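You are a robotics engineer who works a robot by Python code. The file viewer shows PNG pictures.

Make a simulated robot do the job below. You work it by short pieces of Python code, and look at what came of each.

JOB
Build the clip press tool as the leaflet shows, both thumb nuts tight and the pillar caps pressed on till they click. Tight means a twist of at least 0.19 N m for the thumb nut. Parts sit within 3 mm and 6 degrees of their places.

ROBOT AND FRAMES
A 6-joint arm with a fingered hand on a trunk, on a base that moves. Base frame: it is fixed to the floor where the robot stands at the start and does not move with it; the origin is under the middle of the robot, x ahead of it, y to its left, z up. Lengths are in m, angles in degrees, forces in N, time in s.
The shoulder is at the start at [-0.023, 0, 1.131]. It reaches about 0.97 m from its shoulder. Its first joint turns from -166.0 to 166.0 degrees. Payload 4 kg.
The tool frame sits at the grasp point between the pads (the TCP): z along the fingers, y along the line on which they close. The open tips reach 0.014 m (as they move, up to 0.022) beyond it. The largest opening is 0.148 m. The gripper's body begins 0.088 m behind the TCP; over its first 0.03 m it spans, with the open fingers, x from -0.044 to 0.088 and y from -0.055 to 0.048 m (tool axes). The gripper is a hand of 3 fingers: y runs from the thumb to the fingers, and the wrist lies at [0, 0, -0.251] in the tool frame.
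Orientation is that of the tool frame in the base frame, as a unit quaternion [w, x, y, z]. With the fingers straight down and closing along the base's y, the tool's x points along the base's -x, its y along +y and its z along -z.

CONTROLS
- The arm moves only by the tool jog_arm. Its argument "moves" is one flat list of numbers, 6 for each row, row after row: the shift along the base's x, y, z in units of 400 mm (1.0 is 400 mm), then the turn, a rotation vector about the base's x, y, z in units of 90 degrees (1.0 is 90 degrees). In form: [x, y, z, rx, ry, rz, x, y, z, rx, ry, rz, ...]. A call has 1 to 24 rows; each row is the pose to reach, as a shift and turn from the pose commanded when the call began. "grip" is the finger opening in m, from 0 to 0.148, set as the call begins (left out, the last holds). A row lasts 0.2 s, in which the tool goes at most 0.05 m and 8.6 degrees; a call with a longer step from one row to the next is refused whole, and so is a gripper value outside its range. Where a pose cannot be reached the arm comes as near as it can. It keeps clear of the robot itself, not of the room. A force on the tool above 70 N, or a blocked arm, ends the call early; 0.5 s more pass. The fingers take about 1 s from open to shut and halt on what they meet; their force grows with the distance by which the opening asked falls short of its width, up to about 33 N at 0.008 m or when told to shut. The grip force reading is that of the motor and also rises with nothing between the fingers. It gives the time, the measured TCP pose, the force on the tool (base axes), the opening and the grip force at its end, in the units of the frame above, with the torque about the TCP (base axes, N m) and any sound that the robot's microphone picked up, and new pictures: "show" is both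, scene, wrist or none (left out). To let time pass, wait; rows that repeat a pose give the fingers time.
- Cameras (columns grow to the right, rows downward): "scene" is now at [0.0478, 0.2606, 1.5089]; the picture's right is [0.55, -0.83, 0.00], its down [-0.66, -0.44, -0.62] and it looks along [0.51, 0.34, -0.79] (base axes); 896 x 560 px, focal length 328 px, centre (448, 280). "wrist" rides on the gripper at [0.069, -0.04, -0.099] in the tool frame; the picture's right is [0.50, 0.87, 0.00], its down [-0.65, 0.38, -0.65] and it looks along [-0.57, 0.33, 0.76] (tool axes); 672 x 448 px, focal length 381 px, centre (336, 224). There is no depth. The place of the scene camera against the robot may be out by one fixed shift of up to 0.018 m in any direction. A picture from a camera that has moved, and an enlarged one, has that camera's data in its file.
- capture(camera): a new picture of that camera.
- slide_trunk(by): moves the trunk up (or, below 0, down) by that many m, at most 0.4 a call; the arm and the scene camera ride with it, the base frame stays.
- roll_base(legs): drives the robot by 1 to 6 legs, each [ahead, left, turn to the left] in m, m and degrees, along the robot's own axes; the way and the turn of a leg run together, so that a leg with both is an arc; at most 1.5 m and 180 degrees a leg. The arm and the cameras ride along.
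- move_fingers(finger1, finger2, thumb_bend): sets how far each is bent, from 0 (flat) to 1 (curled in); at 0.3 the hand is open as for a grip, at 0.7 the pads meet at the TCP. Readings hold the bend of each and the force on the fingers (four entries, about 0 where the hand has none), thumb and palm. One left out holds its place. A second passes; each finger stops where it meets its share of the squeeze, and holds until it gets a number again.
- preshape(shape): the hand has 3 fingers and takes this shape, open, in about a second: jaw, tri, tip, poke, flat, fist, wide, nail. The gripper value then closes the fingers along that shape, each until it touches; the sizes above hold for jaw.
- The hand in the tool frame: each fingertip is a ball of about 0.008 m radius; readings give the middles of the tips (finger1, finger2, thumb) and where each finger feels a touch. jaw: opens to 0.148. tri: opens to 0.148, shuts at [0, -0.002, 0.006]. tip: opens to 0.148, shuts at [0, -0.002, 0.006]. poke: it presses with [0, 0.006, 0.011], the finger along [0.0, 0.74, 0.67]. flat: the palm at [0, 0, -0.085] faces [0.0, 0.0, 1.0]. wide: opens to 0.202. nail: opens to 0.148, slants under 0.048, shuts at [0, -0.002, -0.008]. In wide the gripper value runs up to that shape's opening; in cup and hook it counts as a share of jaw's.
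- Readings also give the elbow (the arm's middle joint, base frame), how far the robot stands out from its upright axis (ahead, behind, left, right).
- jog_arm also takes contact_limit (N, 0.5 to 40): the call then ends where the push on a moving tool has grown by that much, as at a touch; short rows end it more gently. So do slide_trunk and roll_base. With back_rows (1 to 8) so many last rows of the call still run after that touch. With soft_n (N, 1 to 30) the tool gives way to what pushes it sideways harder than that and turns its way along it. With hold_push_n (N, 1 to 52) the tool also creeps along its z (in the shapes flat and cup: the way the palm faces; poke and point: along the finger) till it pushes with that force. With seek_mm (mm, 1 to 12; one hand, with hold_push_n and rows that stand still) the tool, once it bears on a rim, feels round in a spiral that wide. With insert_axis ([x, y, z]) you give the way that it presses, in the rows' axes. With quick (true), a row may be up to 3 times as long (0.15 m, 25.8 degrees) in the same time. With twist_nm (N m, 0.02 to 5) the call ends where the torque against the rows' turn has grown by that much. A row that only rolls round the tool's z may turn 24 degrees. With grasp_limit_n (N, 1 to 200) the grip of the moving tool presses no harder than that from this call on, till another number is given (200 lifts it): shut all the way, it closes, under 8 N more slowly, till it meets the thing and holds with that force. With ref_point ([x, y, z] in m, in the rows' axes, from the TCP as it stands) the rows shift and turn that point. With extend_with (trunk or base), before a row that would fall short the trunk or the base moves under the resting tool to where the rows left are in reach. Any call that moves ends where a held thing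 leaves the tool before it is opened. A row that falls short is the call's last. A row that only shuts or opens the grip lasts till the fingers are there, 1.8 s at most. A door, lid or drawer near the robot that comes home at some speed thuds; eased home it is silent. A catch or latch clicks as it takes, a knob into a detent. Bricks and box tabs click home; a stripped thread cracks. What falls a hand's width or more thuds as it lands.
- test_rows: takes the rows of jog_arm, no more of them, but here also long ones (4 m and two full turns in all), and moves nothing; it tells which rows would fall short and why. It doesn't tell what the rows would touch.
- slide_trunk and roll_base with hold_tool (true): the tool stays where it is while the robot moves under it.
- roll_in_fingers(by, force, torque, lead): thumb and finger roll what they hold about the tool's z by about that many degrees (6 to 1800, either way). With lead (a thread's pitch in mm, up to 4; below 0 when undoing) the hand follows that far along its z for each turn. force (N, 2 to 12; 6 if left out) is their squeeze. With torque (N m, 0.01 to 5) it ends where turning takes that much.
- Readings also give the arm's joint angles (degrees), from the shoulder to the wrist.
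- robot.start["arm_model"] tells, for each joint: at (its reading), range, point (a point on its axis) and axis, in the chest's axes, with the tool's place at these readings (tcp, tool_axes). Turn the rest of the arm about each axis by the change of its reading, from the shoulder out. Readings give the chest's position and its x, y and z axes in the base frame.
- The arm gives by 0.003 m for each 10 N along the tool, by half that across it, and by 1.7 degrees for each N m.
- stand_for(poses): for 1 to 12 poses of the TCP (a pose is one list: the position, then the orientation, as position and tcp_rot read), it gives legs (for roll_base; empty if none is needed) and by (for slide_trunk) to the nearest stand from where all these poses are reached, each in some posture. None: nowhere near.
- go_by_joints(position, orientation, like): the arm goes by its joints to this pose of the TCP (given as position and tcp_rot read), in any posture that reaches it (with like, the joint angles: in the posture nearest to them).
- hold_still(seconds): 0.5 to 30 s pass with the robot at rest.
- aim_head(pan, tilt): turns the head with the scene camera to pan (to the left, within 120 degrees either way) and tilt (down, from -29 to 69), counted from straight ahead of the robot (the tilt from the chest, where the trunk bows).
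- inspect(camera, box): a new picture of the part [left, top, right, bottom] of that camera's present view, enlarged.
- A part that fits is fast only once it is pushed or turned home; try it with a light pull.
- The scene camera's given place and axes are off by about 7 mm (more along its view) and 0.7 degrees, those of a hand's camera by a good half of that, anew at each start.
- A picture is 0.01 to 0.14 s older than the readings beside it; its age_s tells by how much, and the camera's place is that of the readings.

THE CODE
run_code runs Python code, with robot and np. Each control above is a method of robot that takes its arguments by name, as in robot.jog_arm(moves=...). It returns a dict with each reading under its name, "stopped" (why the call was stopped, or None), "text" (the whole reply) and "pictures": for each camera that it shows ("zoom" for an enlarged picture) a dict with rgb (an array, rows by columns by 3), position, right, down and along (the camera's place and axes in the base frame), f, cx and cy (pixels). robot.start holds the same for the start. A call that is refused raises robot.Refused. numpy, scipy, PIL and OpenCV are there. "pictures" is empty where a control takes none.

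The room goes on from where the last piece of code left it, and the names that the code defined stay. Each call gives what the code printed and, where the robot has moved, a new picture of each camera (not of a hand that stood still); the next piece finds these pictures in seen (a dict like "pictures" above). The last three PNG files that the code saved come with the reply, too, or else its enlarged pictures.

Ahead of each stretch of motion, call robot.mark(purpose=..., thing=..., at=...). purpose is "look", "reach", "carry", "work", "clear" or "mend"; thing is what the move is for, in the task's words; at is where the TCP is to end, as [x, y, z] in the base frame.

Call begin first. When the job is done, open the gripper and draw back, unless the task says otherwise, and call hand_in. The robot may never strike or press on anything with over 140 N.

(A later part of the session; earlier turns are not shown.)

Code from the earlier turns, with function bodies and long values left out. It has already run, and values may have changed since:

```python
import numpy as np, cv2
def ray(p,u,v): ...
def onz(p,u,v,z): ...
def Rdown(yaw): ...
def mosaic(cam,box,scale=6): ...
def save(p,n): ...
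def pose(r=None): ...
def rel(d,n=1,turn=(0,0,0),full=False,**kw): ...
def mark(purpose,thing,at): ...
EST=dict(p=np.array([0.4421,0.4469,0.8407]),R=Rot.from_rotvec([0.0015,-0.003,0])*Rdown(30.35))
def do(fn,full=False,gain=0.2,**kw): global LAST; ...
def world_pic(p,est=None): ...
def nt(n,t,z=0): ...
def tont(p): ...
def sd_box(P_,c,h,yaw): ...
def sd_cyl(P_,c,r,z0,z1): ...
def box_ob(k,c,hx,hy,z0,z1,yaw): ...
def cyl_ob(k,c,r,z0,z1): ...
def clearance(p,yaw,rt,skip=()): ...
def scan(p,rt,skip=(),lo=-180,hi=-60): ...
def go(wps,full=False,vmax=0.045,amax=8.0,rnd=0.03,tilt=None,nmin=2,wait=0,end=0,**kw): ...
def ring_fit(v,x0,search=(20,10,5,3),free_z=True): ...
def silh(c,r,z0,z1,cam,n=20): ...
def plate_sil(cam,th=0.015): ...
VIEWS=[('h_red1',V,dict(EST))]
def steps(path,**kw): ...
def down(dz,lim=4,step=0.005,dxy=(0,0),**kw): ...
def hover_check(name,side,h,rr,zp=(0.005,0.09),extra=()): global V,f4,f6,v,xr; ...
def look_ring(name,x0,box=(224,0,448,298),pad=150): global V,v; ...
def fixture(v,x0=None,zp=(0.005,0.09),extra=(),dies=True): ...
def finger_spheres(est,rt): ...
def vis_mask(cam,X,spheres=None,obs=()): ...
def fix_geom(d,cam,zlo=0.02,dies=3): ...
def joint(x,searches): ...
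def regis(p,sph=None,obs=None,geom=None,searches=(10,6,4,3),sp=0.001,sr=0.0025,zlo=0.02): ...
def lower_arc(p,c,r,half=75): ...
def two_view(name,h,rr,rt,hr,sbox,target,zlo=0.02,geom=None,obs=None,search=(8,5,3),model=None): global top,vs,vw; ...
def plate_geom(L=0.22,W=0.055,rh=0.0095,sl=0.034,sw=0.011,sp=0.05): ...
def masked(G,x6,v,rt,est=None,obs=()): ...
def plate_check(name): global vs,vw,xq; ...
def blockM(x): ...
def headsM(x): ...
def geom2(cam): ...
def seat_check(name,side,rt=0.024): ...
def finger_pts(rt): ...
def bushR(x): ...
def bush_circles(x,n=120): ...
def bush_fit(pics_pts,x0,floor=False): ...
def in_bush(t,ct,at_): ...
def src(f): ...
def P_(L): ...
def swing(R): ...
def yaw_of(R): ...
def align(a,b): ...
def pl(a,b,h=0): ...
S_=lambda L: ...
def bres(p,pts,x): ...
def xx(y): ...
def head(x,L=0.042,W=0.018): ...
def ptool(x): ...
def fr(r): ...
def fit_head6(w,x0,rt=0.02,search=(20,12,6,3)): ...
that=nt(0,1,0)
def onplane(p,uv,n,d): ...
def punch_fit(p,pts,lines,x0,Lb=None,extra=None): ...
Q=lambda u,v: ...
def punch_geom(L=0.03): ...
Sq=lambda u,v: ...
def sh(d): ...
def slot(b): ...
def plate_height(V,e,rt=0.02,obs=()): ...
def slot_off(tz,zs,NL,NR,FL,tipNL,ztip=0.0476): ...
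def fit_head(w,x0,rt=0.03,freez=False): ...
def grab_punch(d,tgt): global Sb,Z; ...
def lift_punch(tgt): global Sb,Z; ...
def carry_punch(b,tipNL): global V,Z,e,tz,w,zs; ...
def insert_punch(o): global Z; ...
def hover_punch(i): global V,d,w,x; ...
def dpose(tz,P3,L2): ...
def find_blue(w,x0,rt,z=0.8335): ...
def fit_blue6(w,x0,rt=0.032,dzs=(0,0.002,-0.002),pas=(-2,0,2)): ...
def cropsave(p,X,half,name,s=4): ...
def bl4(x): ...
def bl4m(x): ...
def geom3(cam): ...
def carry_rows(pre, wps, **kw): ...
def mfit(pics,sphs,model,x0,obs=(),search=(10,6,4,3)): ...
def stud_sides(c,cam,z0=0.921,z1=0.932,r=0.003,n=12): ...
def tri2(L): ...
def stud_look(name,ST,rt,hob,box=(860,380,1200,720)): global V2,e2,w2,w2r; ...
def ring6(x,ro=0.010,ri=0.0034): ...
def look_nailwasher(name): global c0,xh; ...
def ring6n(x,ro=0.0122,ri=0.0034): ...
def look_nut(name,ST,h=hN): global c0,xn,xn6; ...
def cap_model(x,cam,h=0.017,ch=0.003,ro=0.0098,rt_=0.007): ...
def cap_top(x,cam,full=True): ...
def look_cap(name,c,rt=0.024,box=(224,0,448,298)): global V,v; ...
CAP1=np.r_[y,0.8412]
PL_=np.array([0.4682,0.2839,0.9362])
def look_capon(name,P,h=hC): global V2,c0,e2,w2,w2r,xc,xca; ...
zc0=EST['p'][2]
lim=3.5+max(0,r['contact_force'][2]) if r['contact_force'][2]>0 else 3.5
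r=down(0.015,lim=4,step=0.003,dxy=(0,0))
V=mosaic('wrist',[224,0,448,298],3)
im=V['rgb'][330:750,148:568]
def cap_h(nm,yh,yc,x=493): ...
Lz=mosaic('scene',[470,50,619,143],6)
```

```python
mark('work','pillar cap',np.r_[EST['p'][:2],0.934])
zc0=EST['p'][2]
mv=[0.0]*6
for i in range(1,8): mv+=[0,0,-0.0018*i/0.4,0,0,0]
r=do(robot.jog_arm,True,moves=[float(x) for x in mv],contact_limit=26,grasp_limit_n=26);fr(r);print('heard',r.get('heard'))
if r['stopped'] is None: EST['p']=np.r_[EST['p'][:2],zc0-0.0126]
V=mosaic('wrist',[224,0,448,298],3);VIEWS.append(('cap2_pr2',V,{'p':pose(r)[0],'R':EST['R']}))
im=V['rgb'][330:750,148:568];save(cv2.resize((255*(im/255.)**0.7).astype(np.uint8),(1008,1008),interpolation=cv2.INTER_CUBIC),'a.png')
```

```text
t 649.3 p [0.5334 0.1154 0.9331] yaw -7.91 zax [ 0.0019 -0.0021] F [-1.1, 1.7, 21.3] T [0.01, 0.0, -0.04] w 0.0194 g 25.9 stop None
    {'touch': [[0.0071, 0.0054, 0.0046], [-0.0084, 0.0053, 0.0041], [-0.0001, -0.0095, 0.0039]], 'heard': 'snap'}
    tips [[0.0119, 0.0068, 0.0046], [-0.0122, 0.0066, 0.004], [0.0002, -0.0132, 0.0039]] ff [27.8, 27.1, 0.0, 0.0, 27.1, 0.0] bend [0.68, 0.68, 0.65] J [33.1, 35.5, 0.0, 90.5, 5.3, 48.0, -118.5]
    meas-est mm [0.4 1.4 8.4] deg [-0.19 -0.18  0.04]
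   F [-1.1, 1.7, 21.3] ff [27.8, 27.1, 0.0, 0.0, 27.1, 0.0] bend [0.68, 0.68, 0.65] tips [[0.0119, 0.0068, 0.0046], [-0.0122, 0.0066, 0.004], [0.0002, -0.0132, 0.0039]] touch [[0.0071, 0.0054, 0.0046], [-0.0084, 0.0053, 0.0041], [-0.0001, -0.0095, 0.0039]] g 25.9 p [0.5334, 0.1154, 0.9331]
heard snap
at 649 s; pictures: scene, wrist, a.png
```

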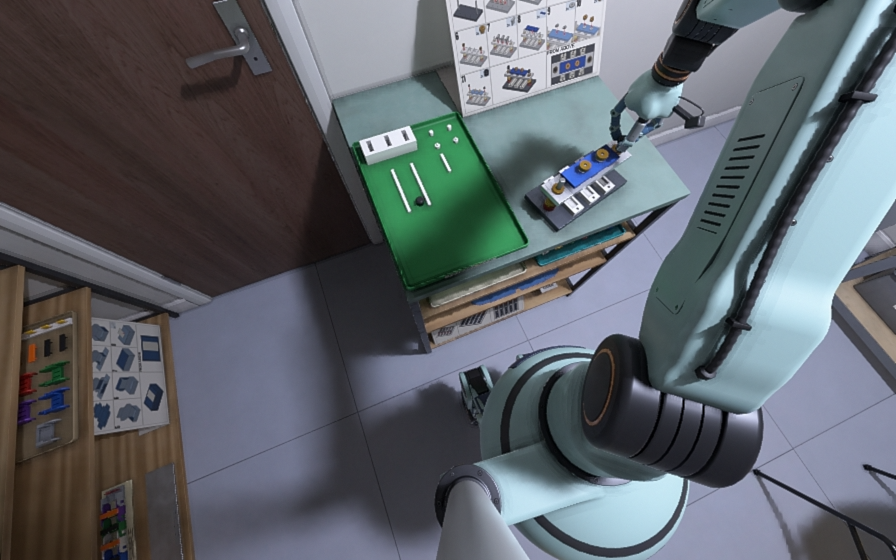

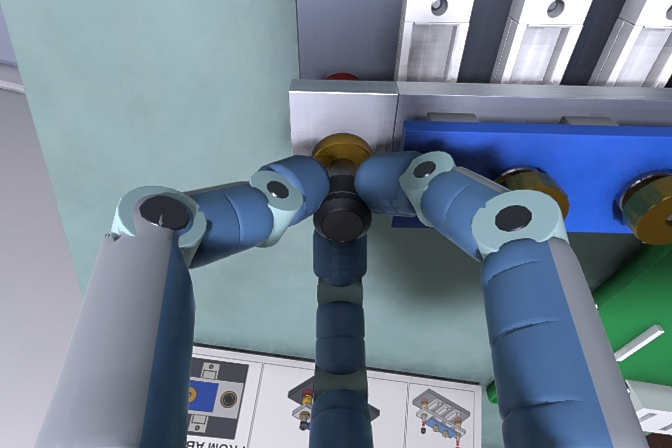

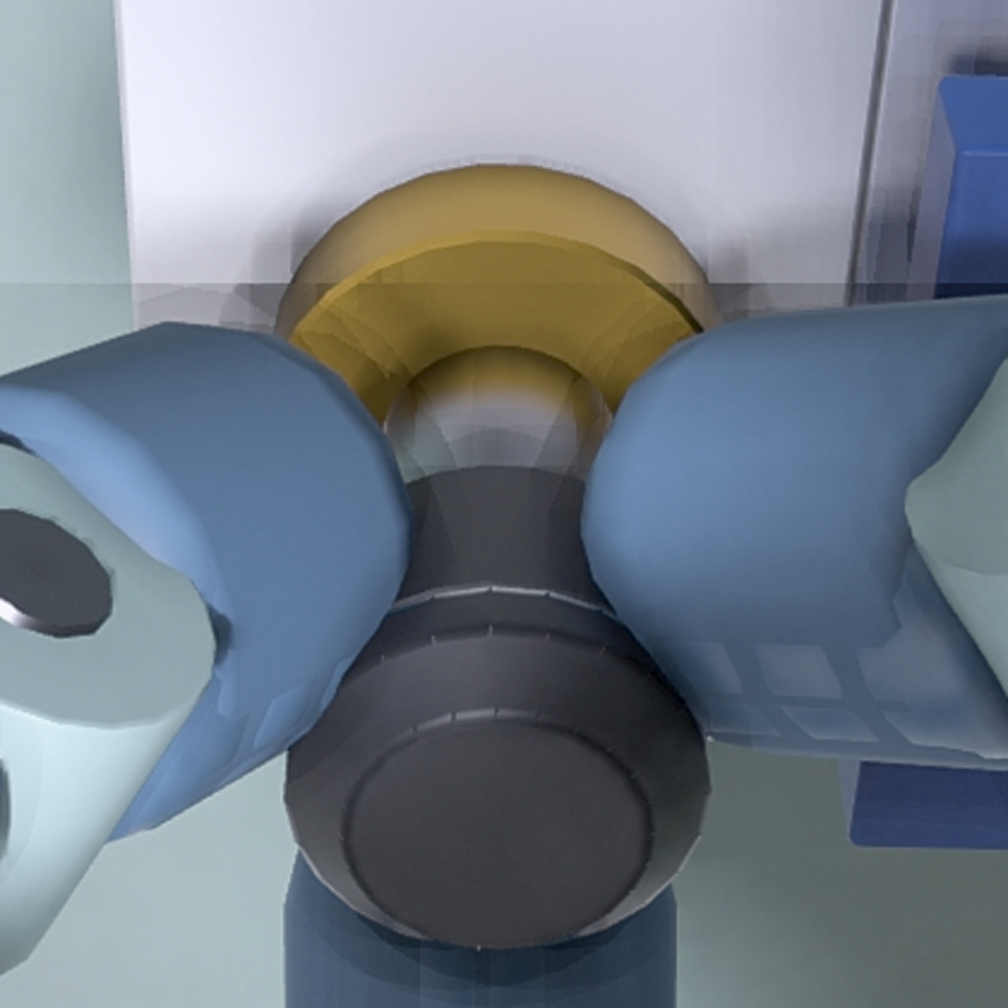

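```python
def ease_and_pull(name,up=0.010):
    mv=[]
    for f in (0.5,1,1,1): mv+=[0,0,up*f/0.4,0,0,0]
    r=do(robot.jog_arm,True,moves=[float(x) for x in mv],grasp_limit_n=14);print('heard',r.get('heard'),r.get('mean force'))
    fz=r['mean force'][2]
    dz=float(np.clip((fz+1.5)/2.3e3,0,0.002))
    mv=[]
    for f in (0.5,1,1,1): mv+=[0,0,dz*f/0.4,0,0,0]
    r=do(robot.jog_arm,True,moves=[float(x) for x in mv]);print('step',dz,'heard',r.get('heard'),r.get('mean force'))
    V=mosaic('wrist',[224,0,448,298],3);VIEWS.append((name,V,{'p':pose(r)[0],'R':EST['R']}))
    im=V['rgb'][330:750,148:568];save(cv2.resize((255*(im/255.)**0.7).astype(np.uint8),(1008,1008),interpolation=cv2.INTER_CUBIC),'a.png')
    return r
r=ease_and_pull('cap2_pull2')
```

```text
t 650.2 p [0.5325 0.1172 0.9355] yaw -7.91 zax [-0.0019  0.0021] F [0.2, 1.1, 2.9] T [0.01, 0.02, -0.02] w 0.0184 g 13.8 stop None
    {'mean force': [0.37, 0.97, 2.66], 'touch': [[0.008, 0.0048, 0.0054], [-0.0093, 0.0051, 0.0041], [-0.001, -0.0085, 0.0038]]}
    tips [[0.0123, 0.0067, 0.0052], [-0.0124, 0.0072, 0.005], [0.0002, -0.0134, 0.0039]] ff [13.7, 14.1, 0.1, 0.1, 12.6, 0.0] bend [0.67, 0.67, 0.65] J [33.2, 35.2, 0.0, 90.5, 5.3, 48.5, -118.5]
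    meas-est mm [-0.5  3.2  0.8] deg [0.06 0.03 0.04]
heard None [0.37, 0.97, 2.66]
t 651.1 p [0.5325 0.1173 0.9357] yaw -7.91 zax [-0.0039  0.0023] F [-0.1, 0.3, 0.0] T [0.0, 0.02, -0.01] w 0.0183 g 14.2 stop None
    {'mean force': [0.41, 0.3, 0.74], 'touch': [[0.0078, 0.0053, 0.0038], [-0.0091, 0.0047, 0.004], [0.0, -0.0085, 0.0048]]}
    tips [[0.0123, 0.0067, 0.0052], [-0.0124, 0.0072, 0.005], [-0.0004, -0.0138, 0.004]] ff [13.3, 13.6, 0.0, 0.0, 12.7, 0.0] bend [0.67, 0.67, 0.65] J [33.1, 35.1, 0.0, 90.5, 5.3, 48.6, -118.5]
    meas-est mm [-0.5  3.3 -0.8] deg [0.07 0.15 0.04]
step 0.001808695652173913 heard None [0.41, 0.3, 0.74]
at 651 s; pictures: scene, wrist, a.png
```

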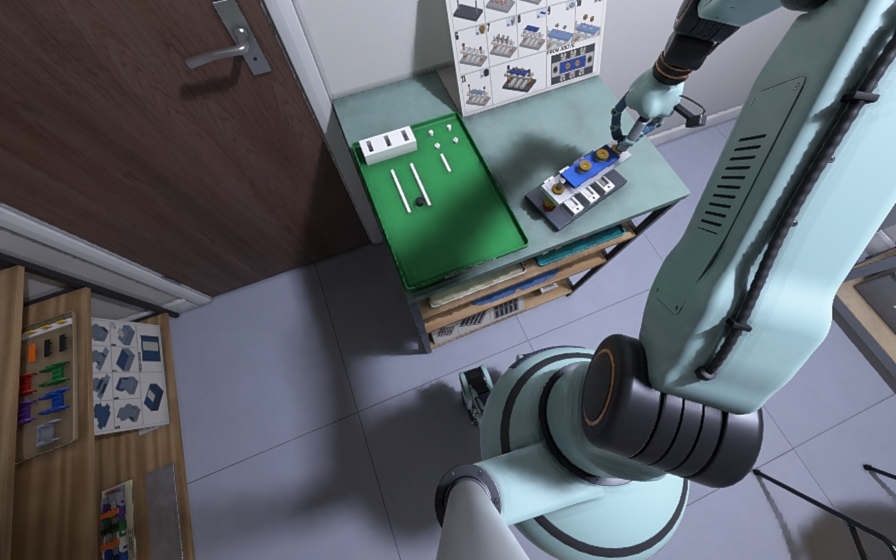

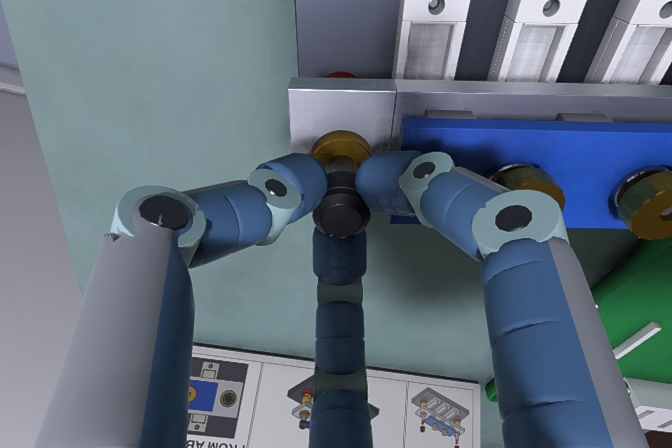

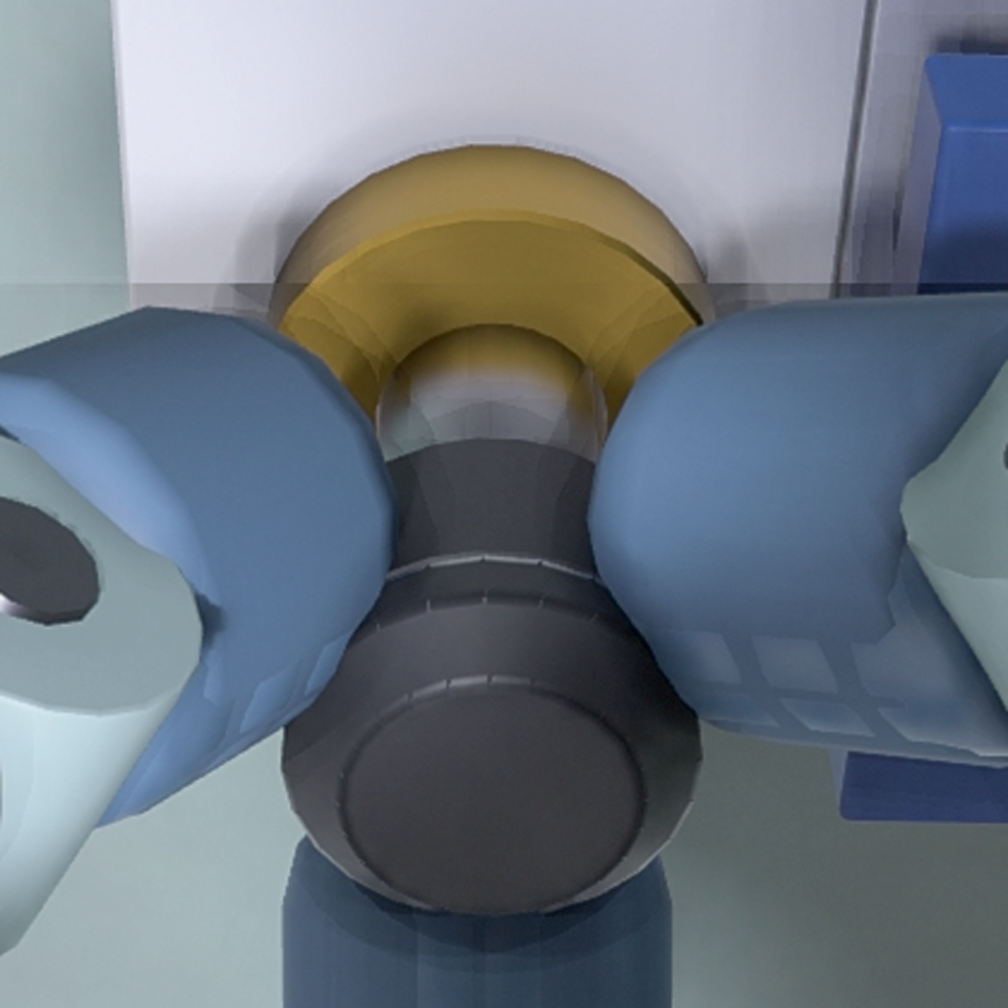

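```python
mv=[]
for f in (0.5,1,1,1): mv+=[0,0,0.0015*f/0.4,0,0,0]
r=do(robot.jog_arm,True,moves=[float(x) for x in mv]);print('heard',r.get('heard'),r.get('mean force'))
V=mosaic('wrist',[224,0,448,298],3);VIEWS.append(('cap2_pull3',V,{'p':pose(r)[0],'R':EST['R']}))
im=V['rgb'][330:750,148:568];save(cv2.resize((255*(im/255.)**0.7).astype(np.uint8),(1008,1008),interpolation=cv2.INTER_CUBIC),'a.png')
print(cap_h('cap2_pr2',346,466),cap_h('cap2_pull2',324,439))
```

```text
t 652.0 p [0.533  0.1152 0.9359] yaw -7.91 zax [-0.0039  0.0023] F [0.9, 1.1, -5.8] T [0.02, -0.02, -0.02] w 0.0182 g 13.9 stop None
    {'mean force': [-0.13, 1.54, -3.82], 'touch': [[0.0075, 0.0046, 0.0039], [-0.009, 0.0058, 0.0038], [0.0004, -0.0093, 0.005]]}
    tips [[0.0123, 0.0067, 0.0052], [-0.0124, 0.0072, 0.005], [-0.0004, -0.0138, 0.004]] ff [13.0, 13.1, 0.0, 0.0, 11.4, 0.0] bend [0.67, 0.67, 0.65] J [33.2, 35.1, 0.0, 90.5, 5.3, 48.7, -118.5]
    meas-est mm [ 0.4 -1.4 -1.5] deg [0.05 0.12 0.03]
heard None [-0.13, 1.54, -3.82]
(np.float64(926.82), np.float64(933.1)) (np.float64(926.78), np.float64(935.7))
at 652 s; pictures: scene, wrist, a.png
```

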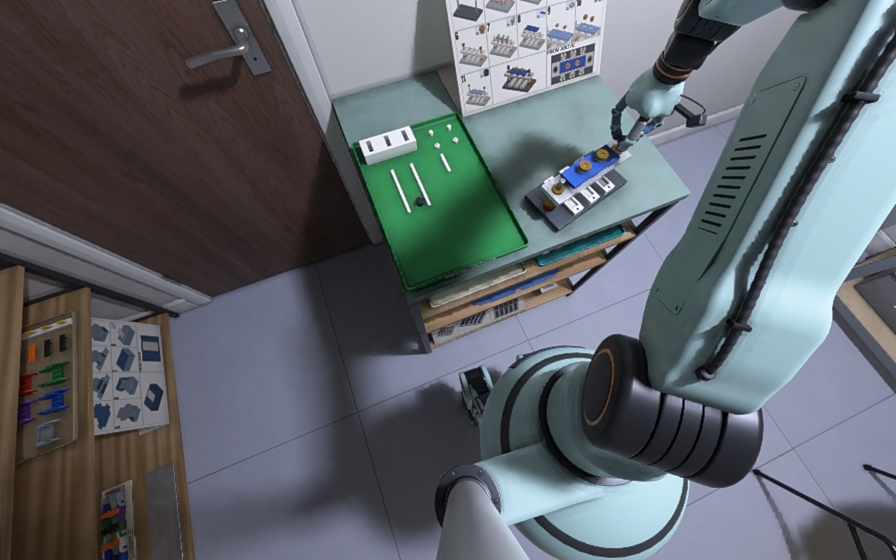

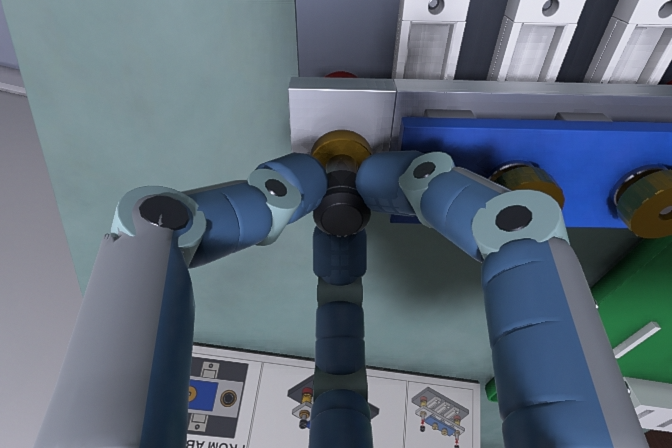

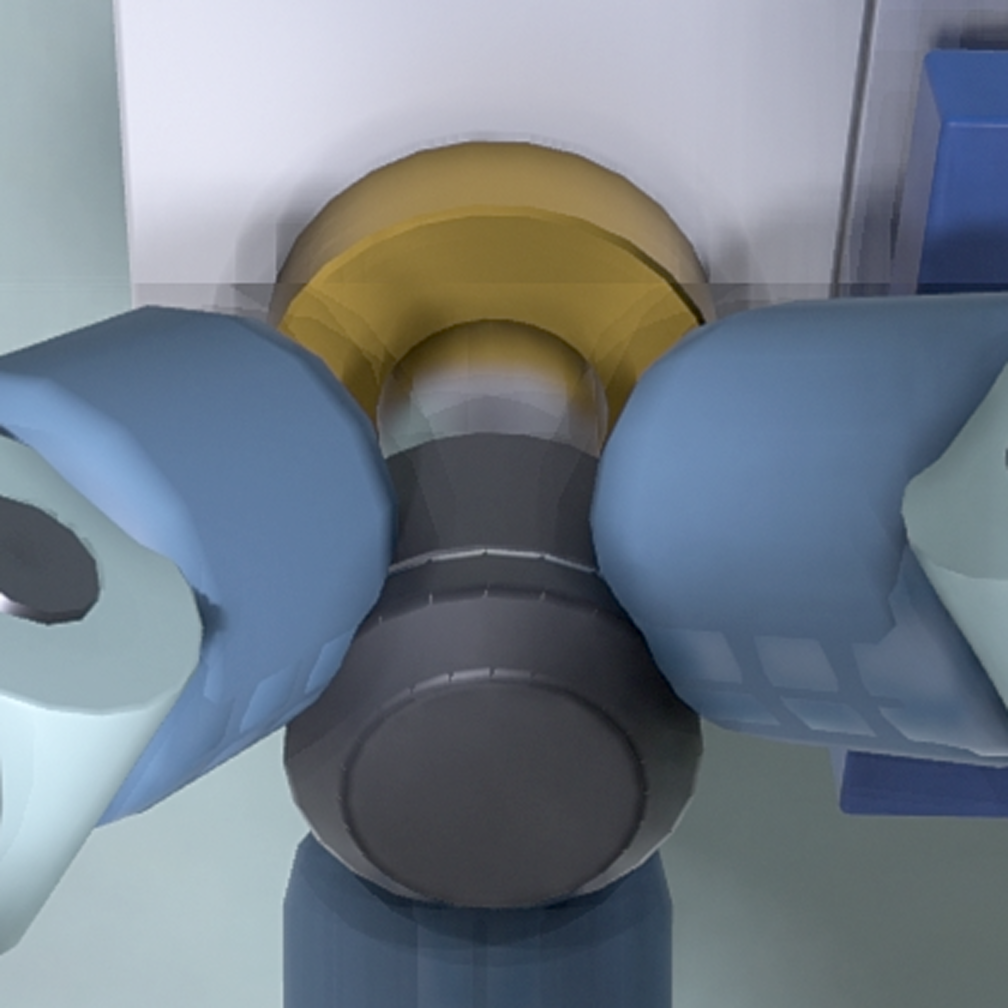

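```python
mark('clear','pillar cap',np.r_[EST['p'][:2],0.975])
mv=[0,0,-0.0015/0.4,0,0,0]*2
r=do(robot.jog_arm,True,moves=[float(x) for x in mv],grip=0.026);print('heard',r.get('heard'))
V=mosaic('wrist',[224,0,448,298],3);VIEWS.append(('cap2_rel',V,{'p':pose(r)[0],'R':EST['R']}))
im=V['rgb'][330:750,148:568];save(cv2.resize((255*(im/255.)**0.7).astype(np.uint8),(1008,1008),interpolation=cv2.INTER_CUBIC),'b.png')
if r.get('heard') is None:
    tg=CAP1[:2]+0.003*that[:2]
    mark('reach','pillar cap',np.r_[tg,0.84])
    r=go([(np.r_[EST['p'][:2],0.98],-9),(np.r_[0.552,0.40,0.98],-35),(np.r_[tg,0.91],-52.6),(np.r_[tg,0.864],-52.6)]);fr(r);print('heard',r.get('heard'))
    xc,xa=look_cap('cap1',CAP1,rt=0.021)
```

```text
t 652.9 p [0.5332 0.1147 0.9359] yaw -7.91 zax [-0.0019  0.0021] F [0.9, 0.1, 1.2] T [-0.03, 0.01, -0.03] w 0.0246 g 0.1 stop None
    tips [[0.0162, 0.009, 0.005], [-0.0171, 0.0091, 0.0055], [-0.0006, -0.0177, 0.0046]] ff [0.0, 0.0, 0.0, 0.0, 0.0, 0.0] bend [0.65, 0.65, 0.63] J [33.2, 35.1, 0.0, 90.4, 5.3, 48.7, -118.5]
    meas-est mm [ 0.6 -1.9  0. ] deg [0.04 0.   0.03]
heard None
t 656.1 p [0.5624 0.5718 0.864 ] yaw -52.57 zax [0.0027 0.0009] F [0.4, -0.2, 0.6] T [0.01, 0.01, -0.02] w 0.0257 g 0.1 stop None
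    meas-est mm [0.3 0.5 0. ] deg [ 0.05 -0.15  0.03]
   F [0.4, -0.2, 0.6] ff [0.0, 0.0, 0.0, 0.1, 0.0, 0.0] bend [0.63, 0.63, 0.63] tips [[0.0172, 0.0113, 0.0065], [-0.0178, 0.0097, 0.0058], [0.0003, -0.0214, 0.0058]] touch None g 0.1 p [0.5624, 0.5718, 0.864]
heard None
  mfit med 0.50 n [76]
  mfit med 0.50 n [77]
cap1 fixed z [0.5612 0.569 ] free [0.5612 0.569  0.8413] tool [-0.0014 -0.0023  0.0228]
at 656 s; pictures: scene, wrist, b.png, a.png
```

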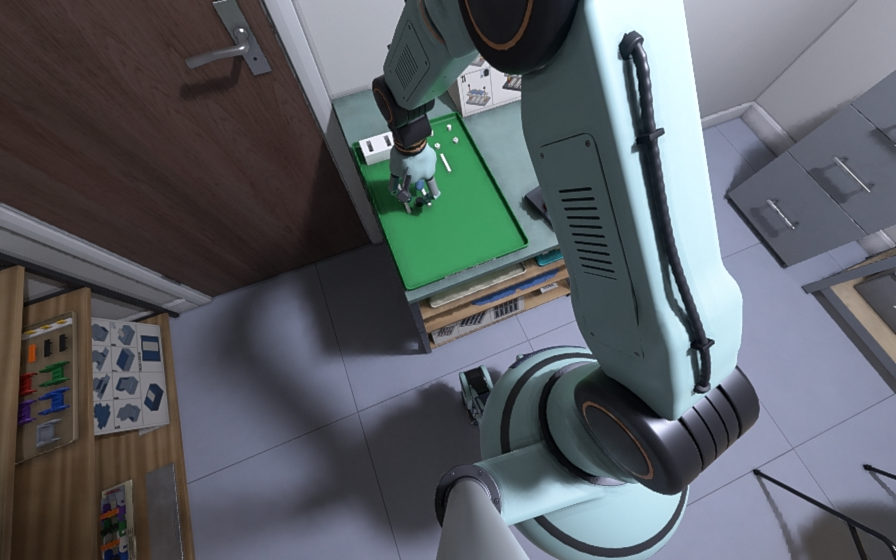

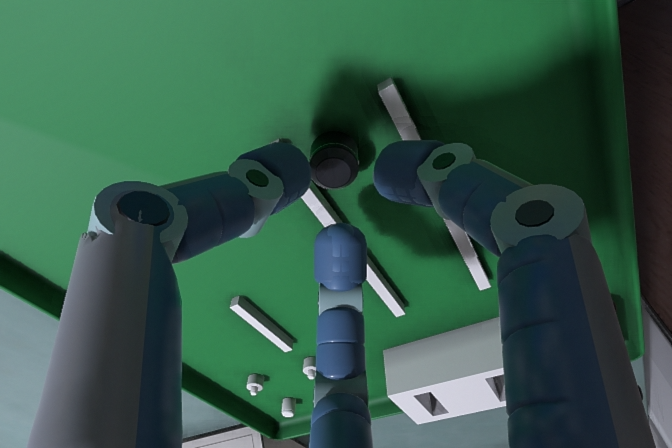

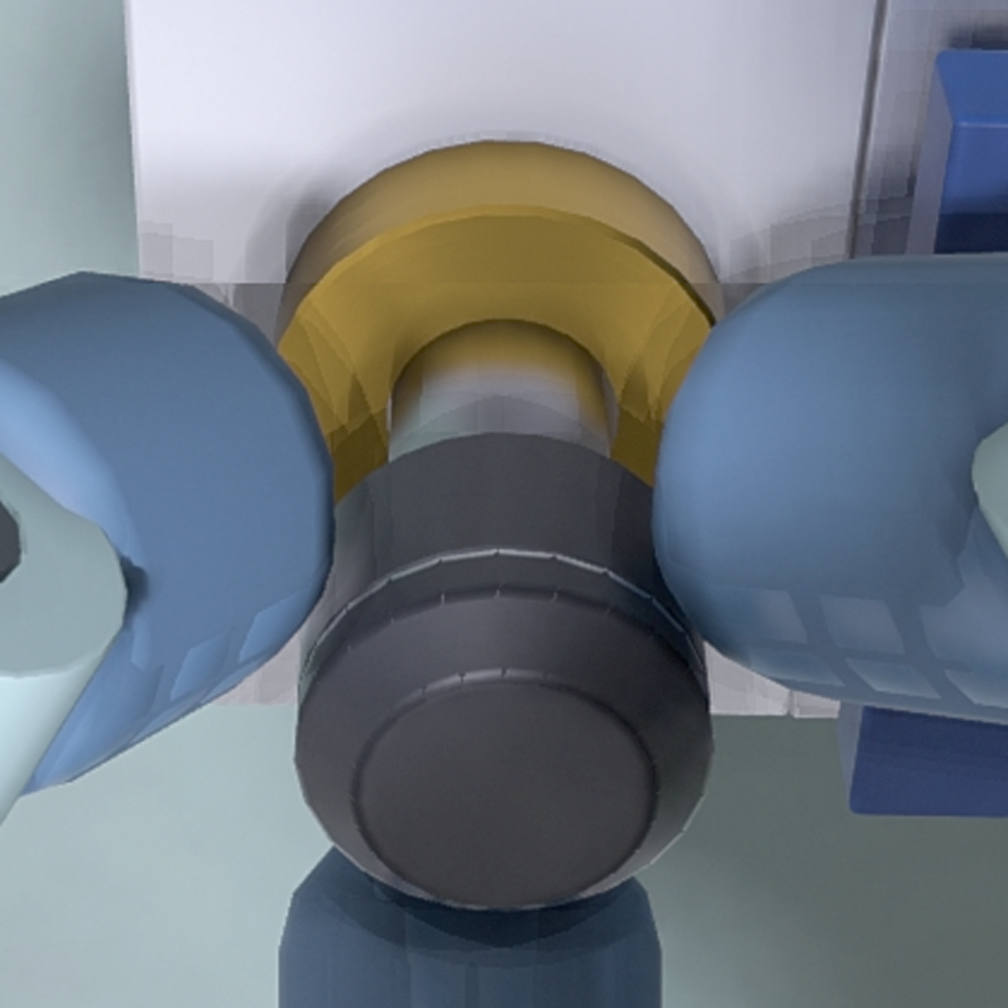

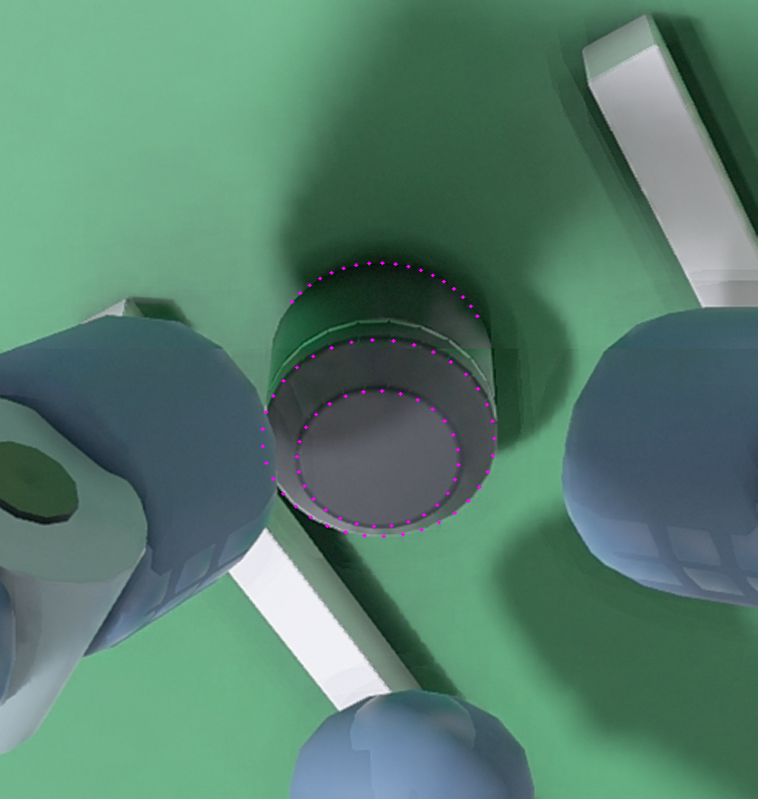

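```python
r=do(robot.move_fingers,True,finger1=0.653);fr(r)
d=EST['R'].apply([0.0015,-0.0012,0])[:2]
r=down(EST['p'][2]-0.8397,lim=2.5,step=0.005,dxy=d);fr(r)
xc,xa=look_cap('cap1low',np.r_[0.5612,0.569,0.8412],rt=0.019)
```

```text
t 657.0 p [0.5624 0.5716 0.8645] yaw -52.57 zax [0.0036 0.0027] F [-0.4, -0.4, 0.2] T [0.02, -0.02, -0.01] w 0.0186 g 0.0 stop None
    {'mean force': [0.22, -0.32, 0.01]}
    tips [[0.0152, 0.0088, 0.0057], [-0.0178, 0.0097, 0.0058], [0.0003, -0.0214, 0.0058]] ff [0.0, 0.1, 0.0, 0.1, 0.0, 0.0] bend [0.65, 0.63, 0.63] J [-17.3, 37.5, 0.0, 99.5, -3.7, 35.9, -17.2]
   F [-0.4, -0.4, 0.2] ff [0.0, 0.1, 0.0, 0.1, 0.0, 0.0] bend [0.65, 0.63, 0.63] tips [[0.0152, 0.0088, 0.0057], [-0.0178, 0.0097, 0.0058], [0.0003, -0.0214, 0.0058]] touch None g 0.0 p [0.5624, 0.5716, 0.8645]
t 658.5 p [0.5611 0.5709 0.8401] yaw -52.57 zax [0.0036 0.0027] F [0.8, -0.7, 1.1] T [0.04, -0.01, -0.01] w 0.0182 g 0.3 stop None
    {'touch': [[0.0225, 0.0127, 0.0098], None, None]}
    tips [[0.0152, 0.0088, 0.0057], [-0.0178, 0.0097, 0.0058], [0.0003, -0.0214, 0.0058]] ff [1.0, 0.0, 0.1, 0.1, 0.0, 0.1] bend [0.65, 0.63, 0.63] J [-17.2, 40.2, 0.0, 99.6, -3.9, 33.2, -16.9]
    meas-est mm [ 0.8 -1.   0.4] deg [ 0.14 -0.17  0.03]
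    went 23.9 of 24.3 mm
   F [0.8, -0.7, 1.1] ff [1.0, 0.0, 0.1, 0.1, 0.0, 0.1] bend [0.65, 0.63, 0.63] tips [[0.0152, 0.0088, 0.0057], [-0.0178, 0.0097, 0.0058], [0.0003, -0.0214, 0.0058]] touch [[0.0225, 0.0127, 0.0098], None, None] g 0.3 p [0.5611, 0.5709, 0.8401]
  mfit med 0.92 n [80]
  mfit med 0.83 n [80]
cap1low fixed z [0.5615 0.5702] free [0.5614 0.5703 0.8414] tool [-0.0018 -0.     -0.0014]
at 659 s; pictures: scene, wrist, a.png
```

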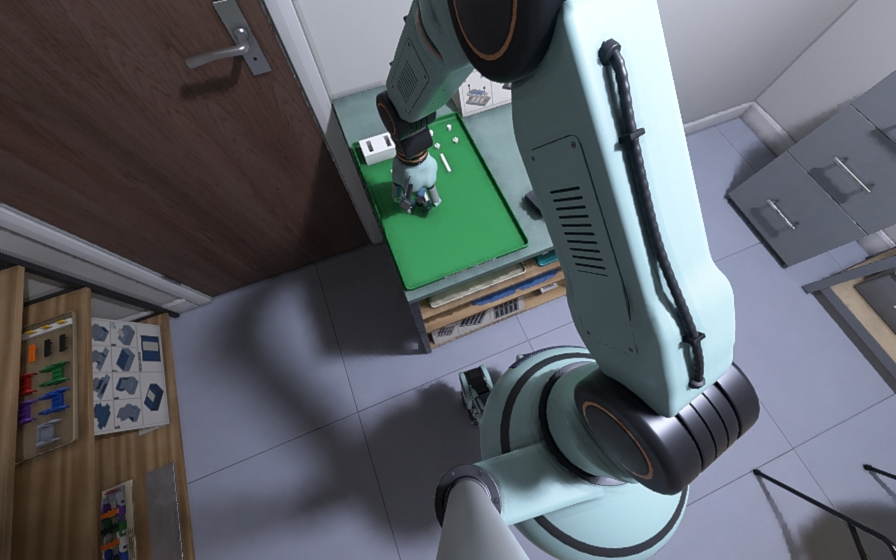

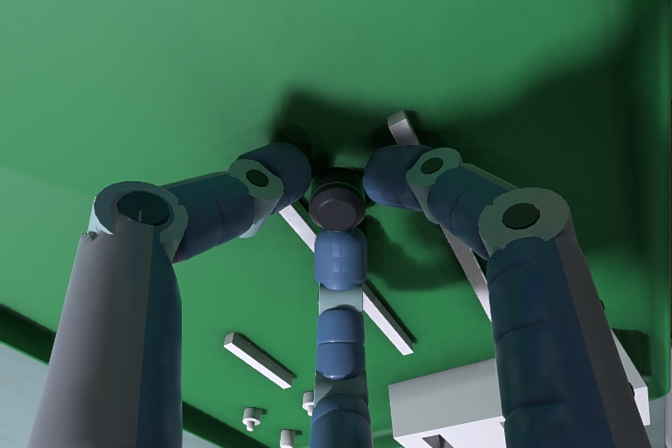

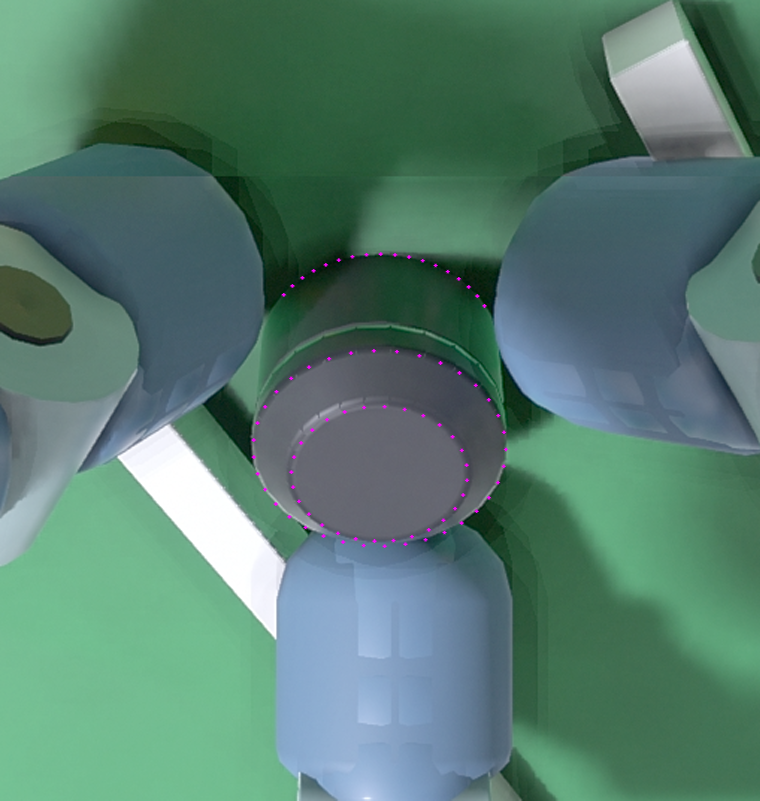

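```python
r=rel([0,0,0],4,grip=0,grasp_limit_n=10);fr(r)
xc,xa=look_cap('cap1g',np.r_[0.5615,0.5705,0.8412],rt=0.015)
```

```text
t 660.1 p [0.5613 0.5712 0.8397] yaw -52.57 zax [0.0036 0.0027] F [0.1, 0.7, -0.7] T [0.0, -0.02, 0.04] w 0.018 g 9.8 stop None
    {'mean force': [-0.2, 0.11, 0.39], 'touch': [[0.0052, 0.0036, 0.0057], [-0.0103, 0.0045, 0.0051], [-0.0012, -0.0121, 0.0051]]}
    meas-est mm [ 0.8 -0.5 -0.1] deg [ 0.12 -0.14  0.02]
   F [0.1, 0.7, -0.7] ff [8.3, 9.0, 0.0, 0.0, 8.4, 0.0] bend [0.68, 0.66, 0.64] tips [[0.0097, 0.0042, 0.0048], [-0.0135, 0.0086, 0.0059], [-0.0003, -0.0171, 0.0048]] touch [[0.0052, 0.0036, 0.0057], [-0.0103, 0.0045, 0.0051], [-0.0012, -0.0121, 0.0051]] g 9.8 p [0.5613, 0.5712, 0.8397]
  mfit med 0.98 n [57]
  mfit med 0.63 n [62]
cap1g fixed z [0.562  0.5678] free [0.5606 0.5686 0.8434] tool [-0.0039 -0.0012 -0.0014]
at 660 s; pictures: scene, wrist, a.png
```

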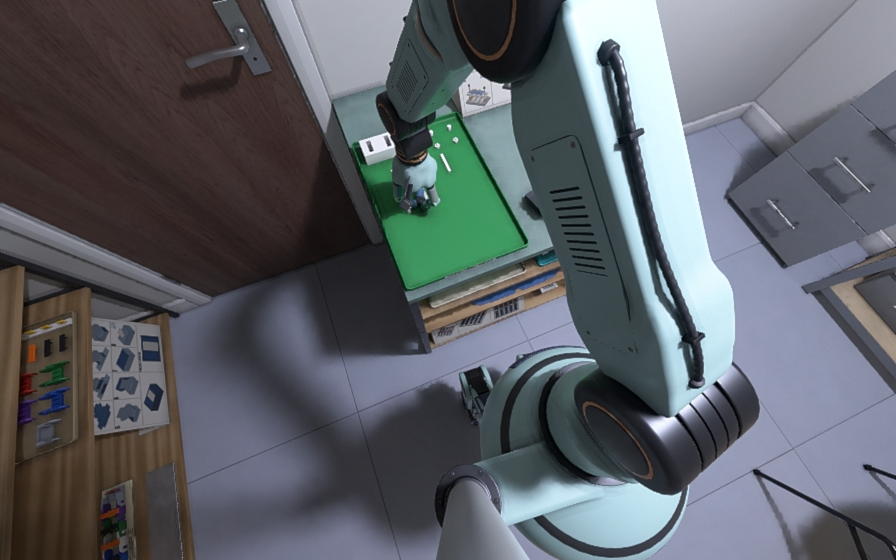

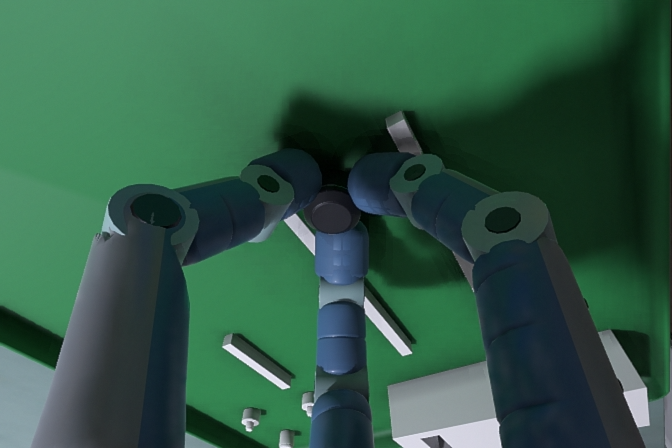

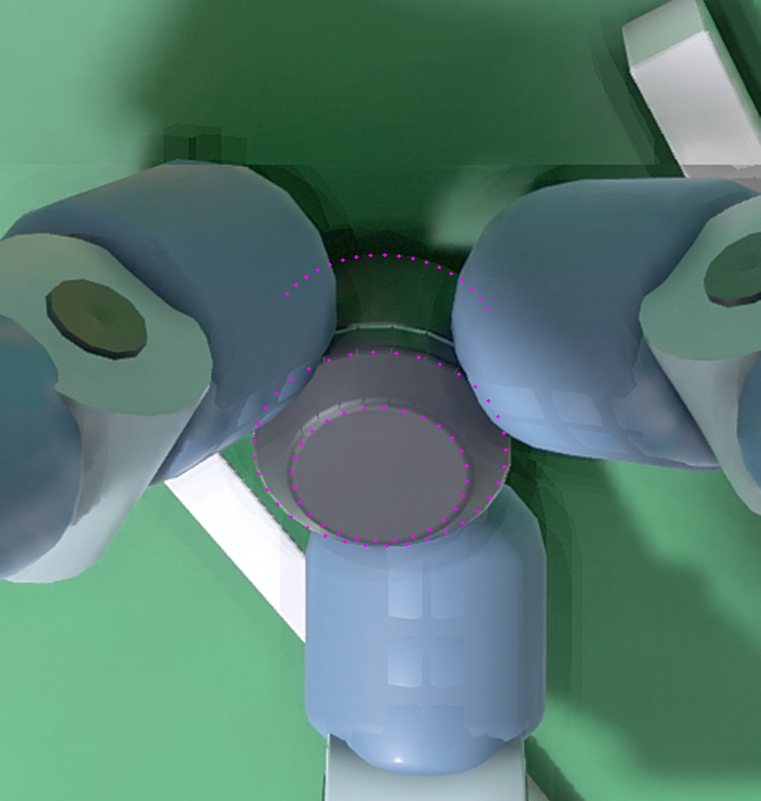

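```python
hC1=np.array([-0.0031,-0.0016,-0.0025])
tg=PL_[:2]-Rdown(-8).apply(hC1)[:2]-np.array([0.0008,0.0005])
mark('carry','pillar cap',np.r_[tg,0.937])
r=carry_rows([0.008,0.02],[(np.r_[EST['p'][:2],0.89],-50),(np.r_[0.505,0.395,0.975],-22),(np.r_[tg,0.975],-8),(np.r_[tg,0.955],-8)]);fr(r)
look_capon('cap1_h',PL_,hC1)
```

```text
t 663.1 p [0.4637 0.2835 0.9557] yaw -7.91 zax [-0.002   0.0001] F [0.3, 0.0, 0.1] T [-0.01, -0.01, -0.01] w 0.0176 g 9.9 stop None
    {'touch': [[0.0053, 0.0027, 0.0049], [-0.0095, 0.0047, 0.0056], [-0.002, -0.0123, 0.0052]]}
    meas-est mm [-0.9 -1.9  0.7] deg [0.01 0.11 0.09]
   F [0.3, 0.0, 0.1] ff [7.2, 9.6, 0.1, 0.0, 8.9, 0.0] bend [0.68, 0.66, 0.64] tips [[0.0097, 0.0042, 0.0048], [-0.0145, 0.008, 0.0053], [-0.0003, -0.0171, 0.0048]] touch [[0.0053, 0.0027, 0.0049], [-0.0095, 0.0047, 0.0056], [-0.002, -0.0123, 0.0052]] g 9.9 p [0.4637, 0.2835, 0.9557]
  regis n 124 med 0.86 shift mm [-0.4 -0.6 -0.2] rot mrad [ 2.2  0.2 -2.2]
  mfit med 0.69 n [58]
  mfit med 0.63 n [60]
cap top fixed z [0.4667 0.2823] 0.9574043803036207 free [0.4665 0.2822 0.9578] 
offset mm [1.4778 1.6352] [  1.7402   1.7434 -21.5954] tool [-0.0028 -0.0019 -0.0029]
at 663 s; pictures: scene, wrist, a.png
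```

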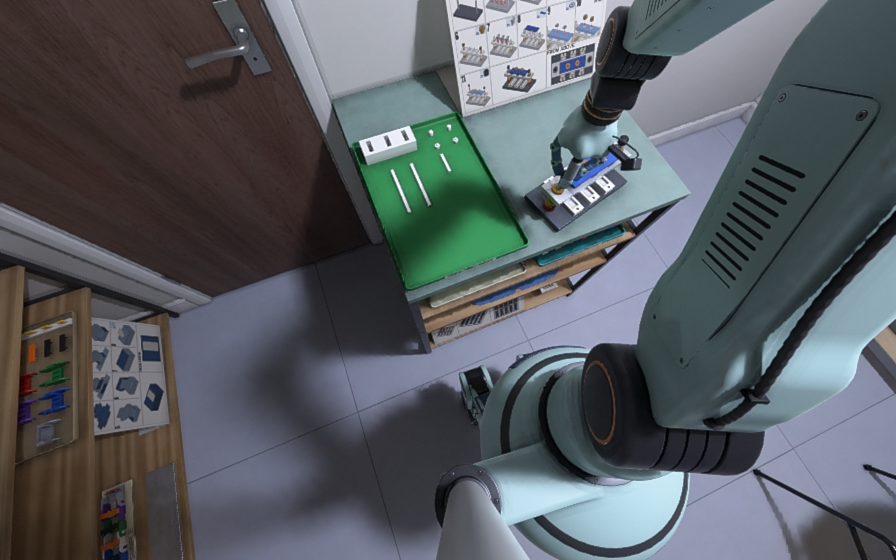

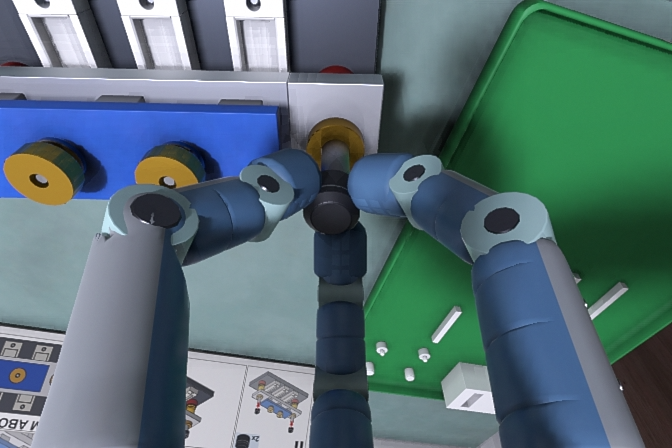

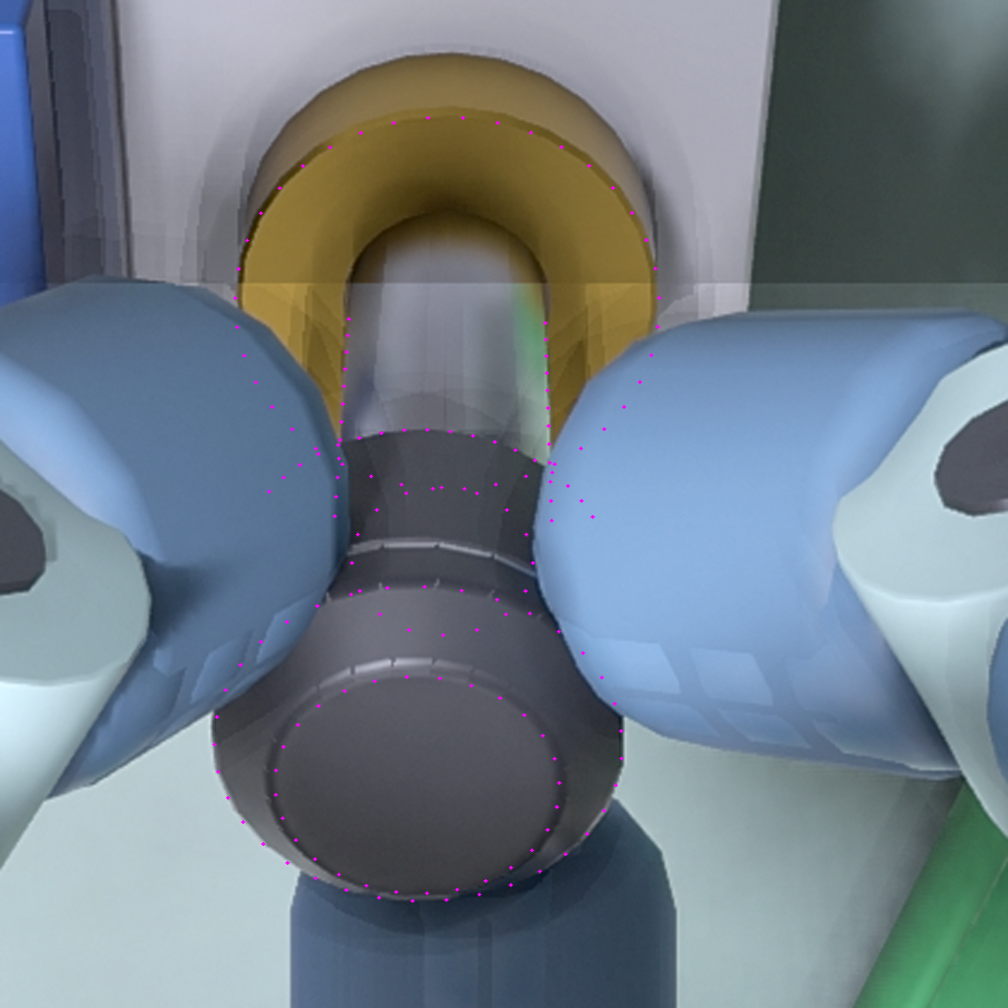

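```python
r=down(0.021,lim=4,step=0.0028,dxy=(0.0013,0.00155));fr(r);print('heard',r.get('heard'))
V=mosaic('wrist',[224,0,448,298],3);VIEWS.append(('cap1_on',V,dict(EST)))
im=V['rgb'][330:750,148:568];save(cv2.resize((255*(im/255.)**0.7).astype(np.uint8),(1008,1008),interpolation=cv2.INTER_CUBIC),'a.png')
```

```text
t 665.3 p [0.4654 0.2868 0.9383] yaw -8.02 zax [-0.002   0.0001] F [-0.2, -0.2, 1.5] T [0.02, -0.01, 0.0] w 0.0187 g 9.9 stop stopped in row 8: the force on the tool changed by as much as was asked; the commanded pose now lies on the row's line, as far along as the tool got
    {'touch': [[0.0047, 0.0027, 0.0052], [-0.0092, 0.0043, 0.0045], [-0.0006, -0.0125, 0.0041]]}
    tips [[0.0097, 0.0042, 0.0048], [-0.0145, 0.008, 0.0053], [-0.0003, -0.0171, 0.0048]] ff [7.2, 10.8, 0.0, 0.1, 9.3, 0.0] bend [0.69, 0.66, 0.64] J [18.2, 18.9, 0.0, 119.7, 3.7, 34.9, -102.9]
    went 16.8 of 21.0 mm
   F [-0.2, -0.2, 1.5] ff [7.2, 10.8, 0.0, 0.1, 9.3, 0.0] bend [0.69, 0.66, 0.64] tips [[0.0097, 0.0042, 0.0048], [-0.0145, 0.008, 0.0053], [-0.0003, -0.0171, 0.0048]] touch [[0.0047, 0.0027, 0.0052], [-0.0092, 0.0043, 0.0045], [-0.0006, -0.0125, 0.0041]] g 9.9 p [0.4654, 0.2868, 0.9383]
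heard None
at 665 s; pictures: scene, wrist, a.png
```

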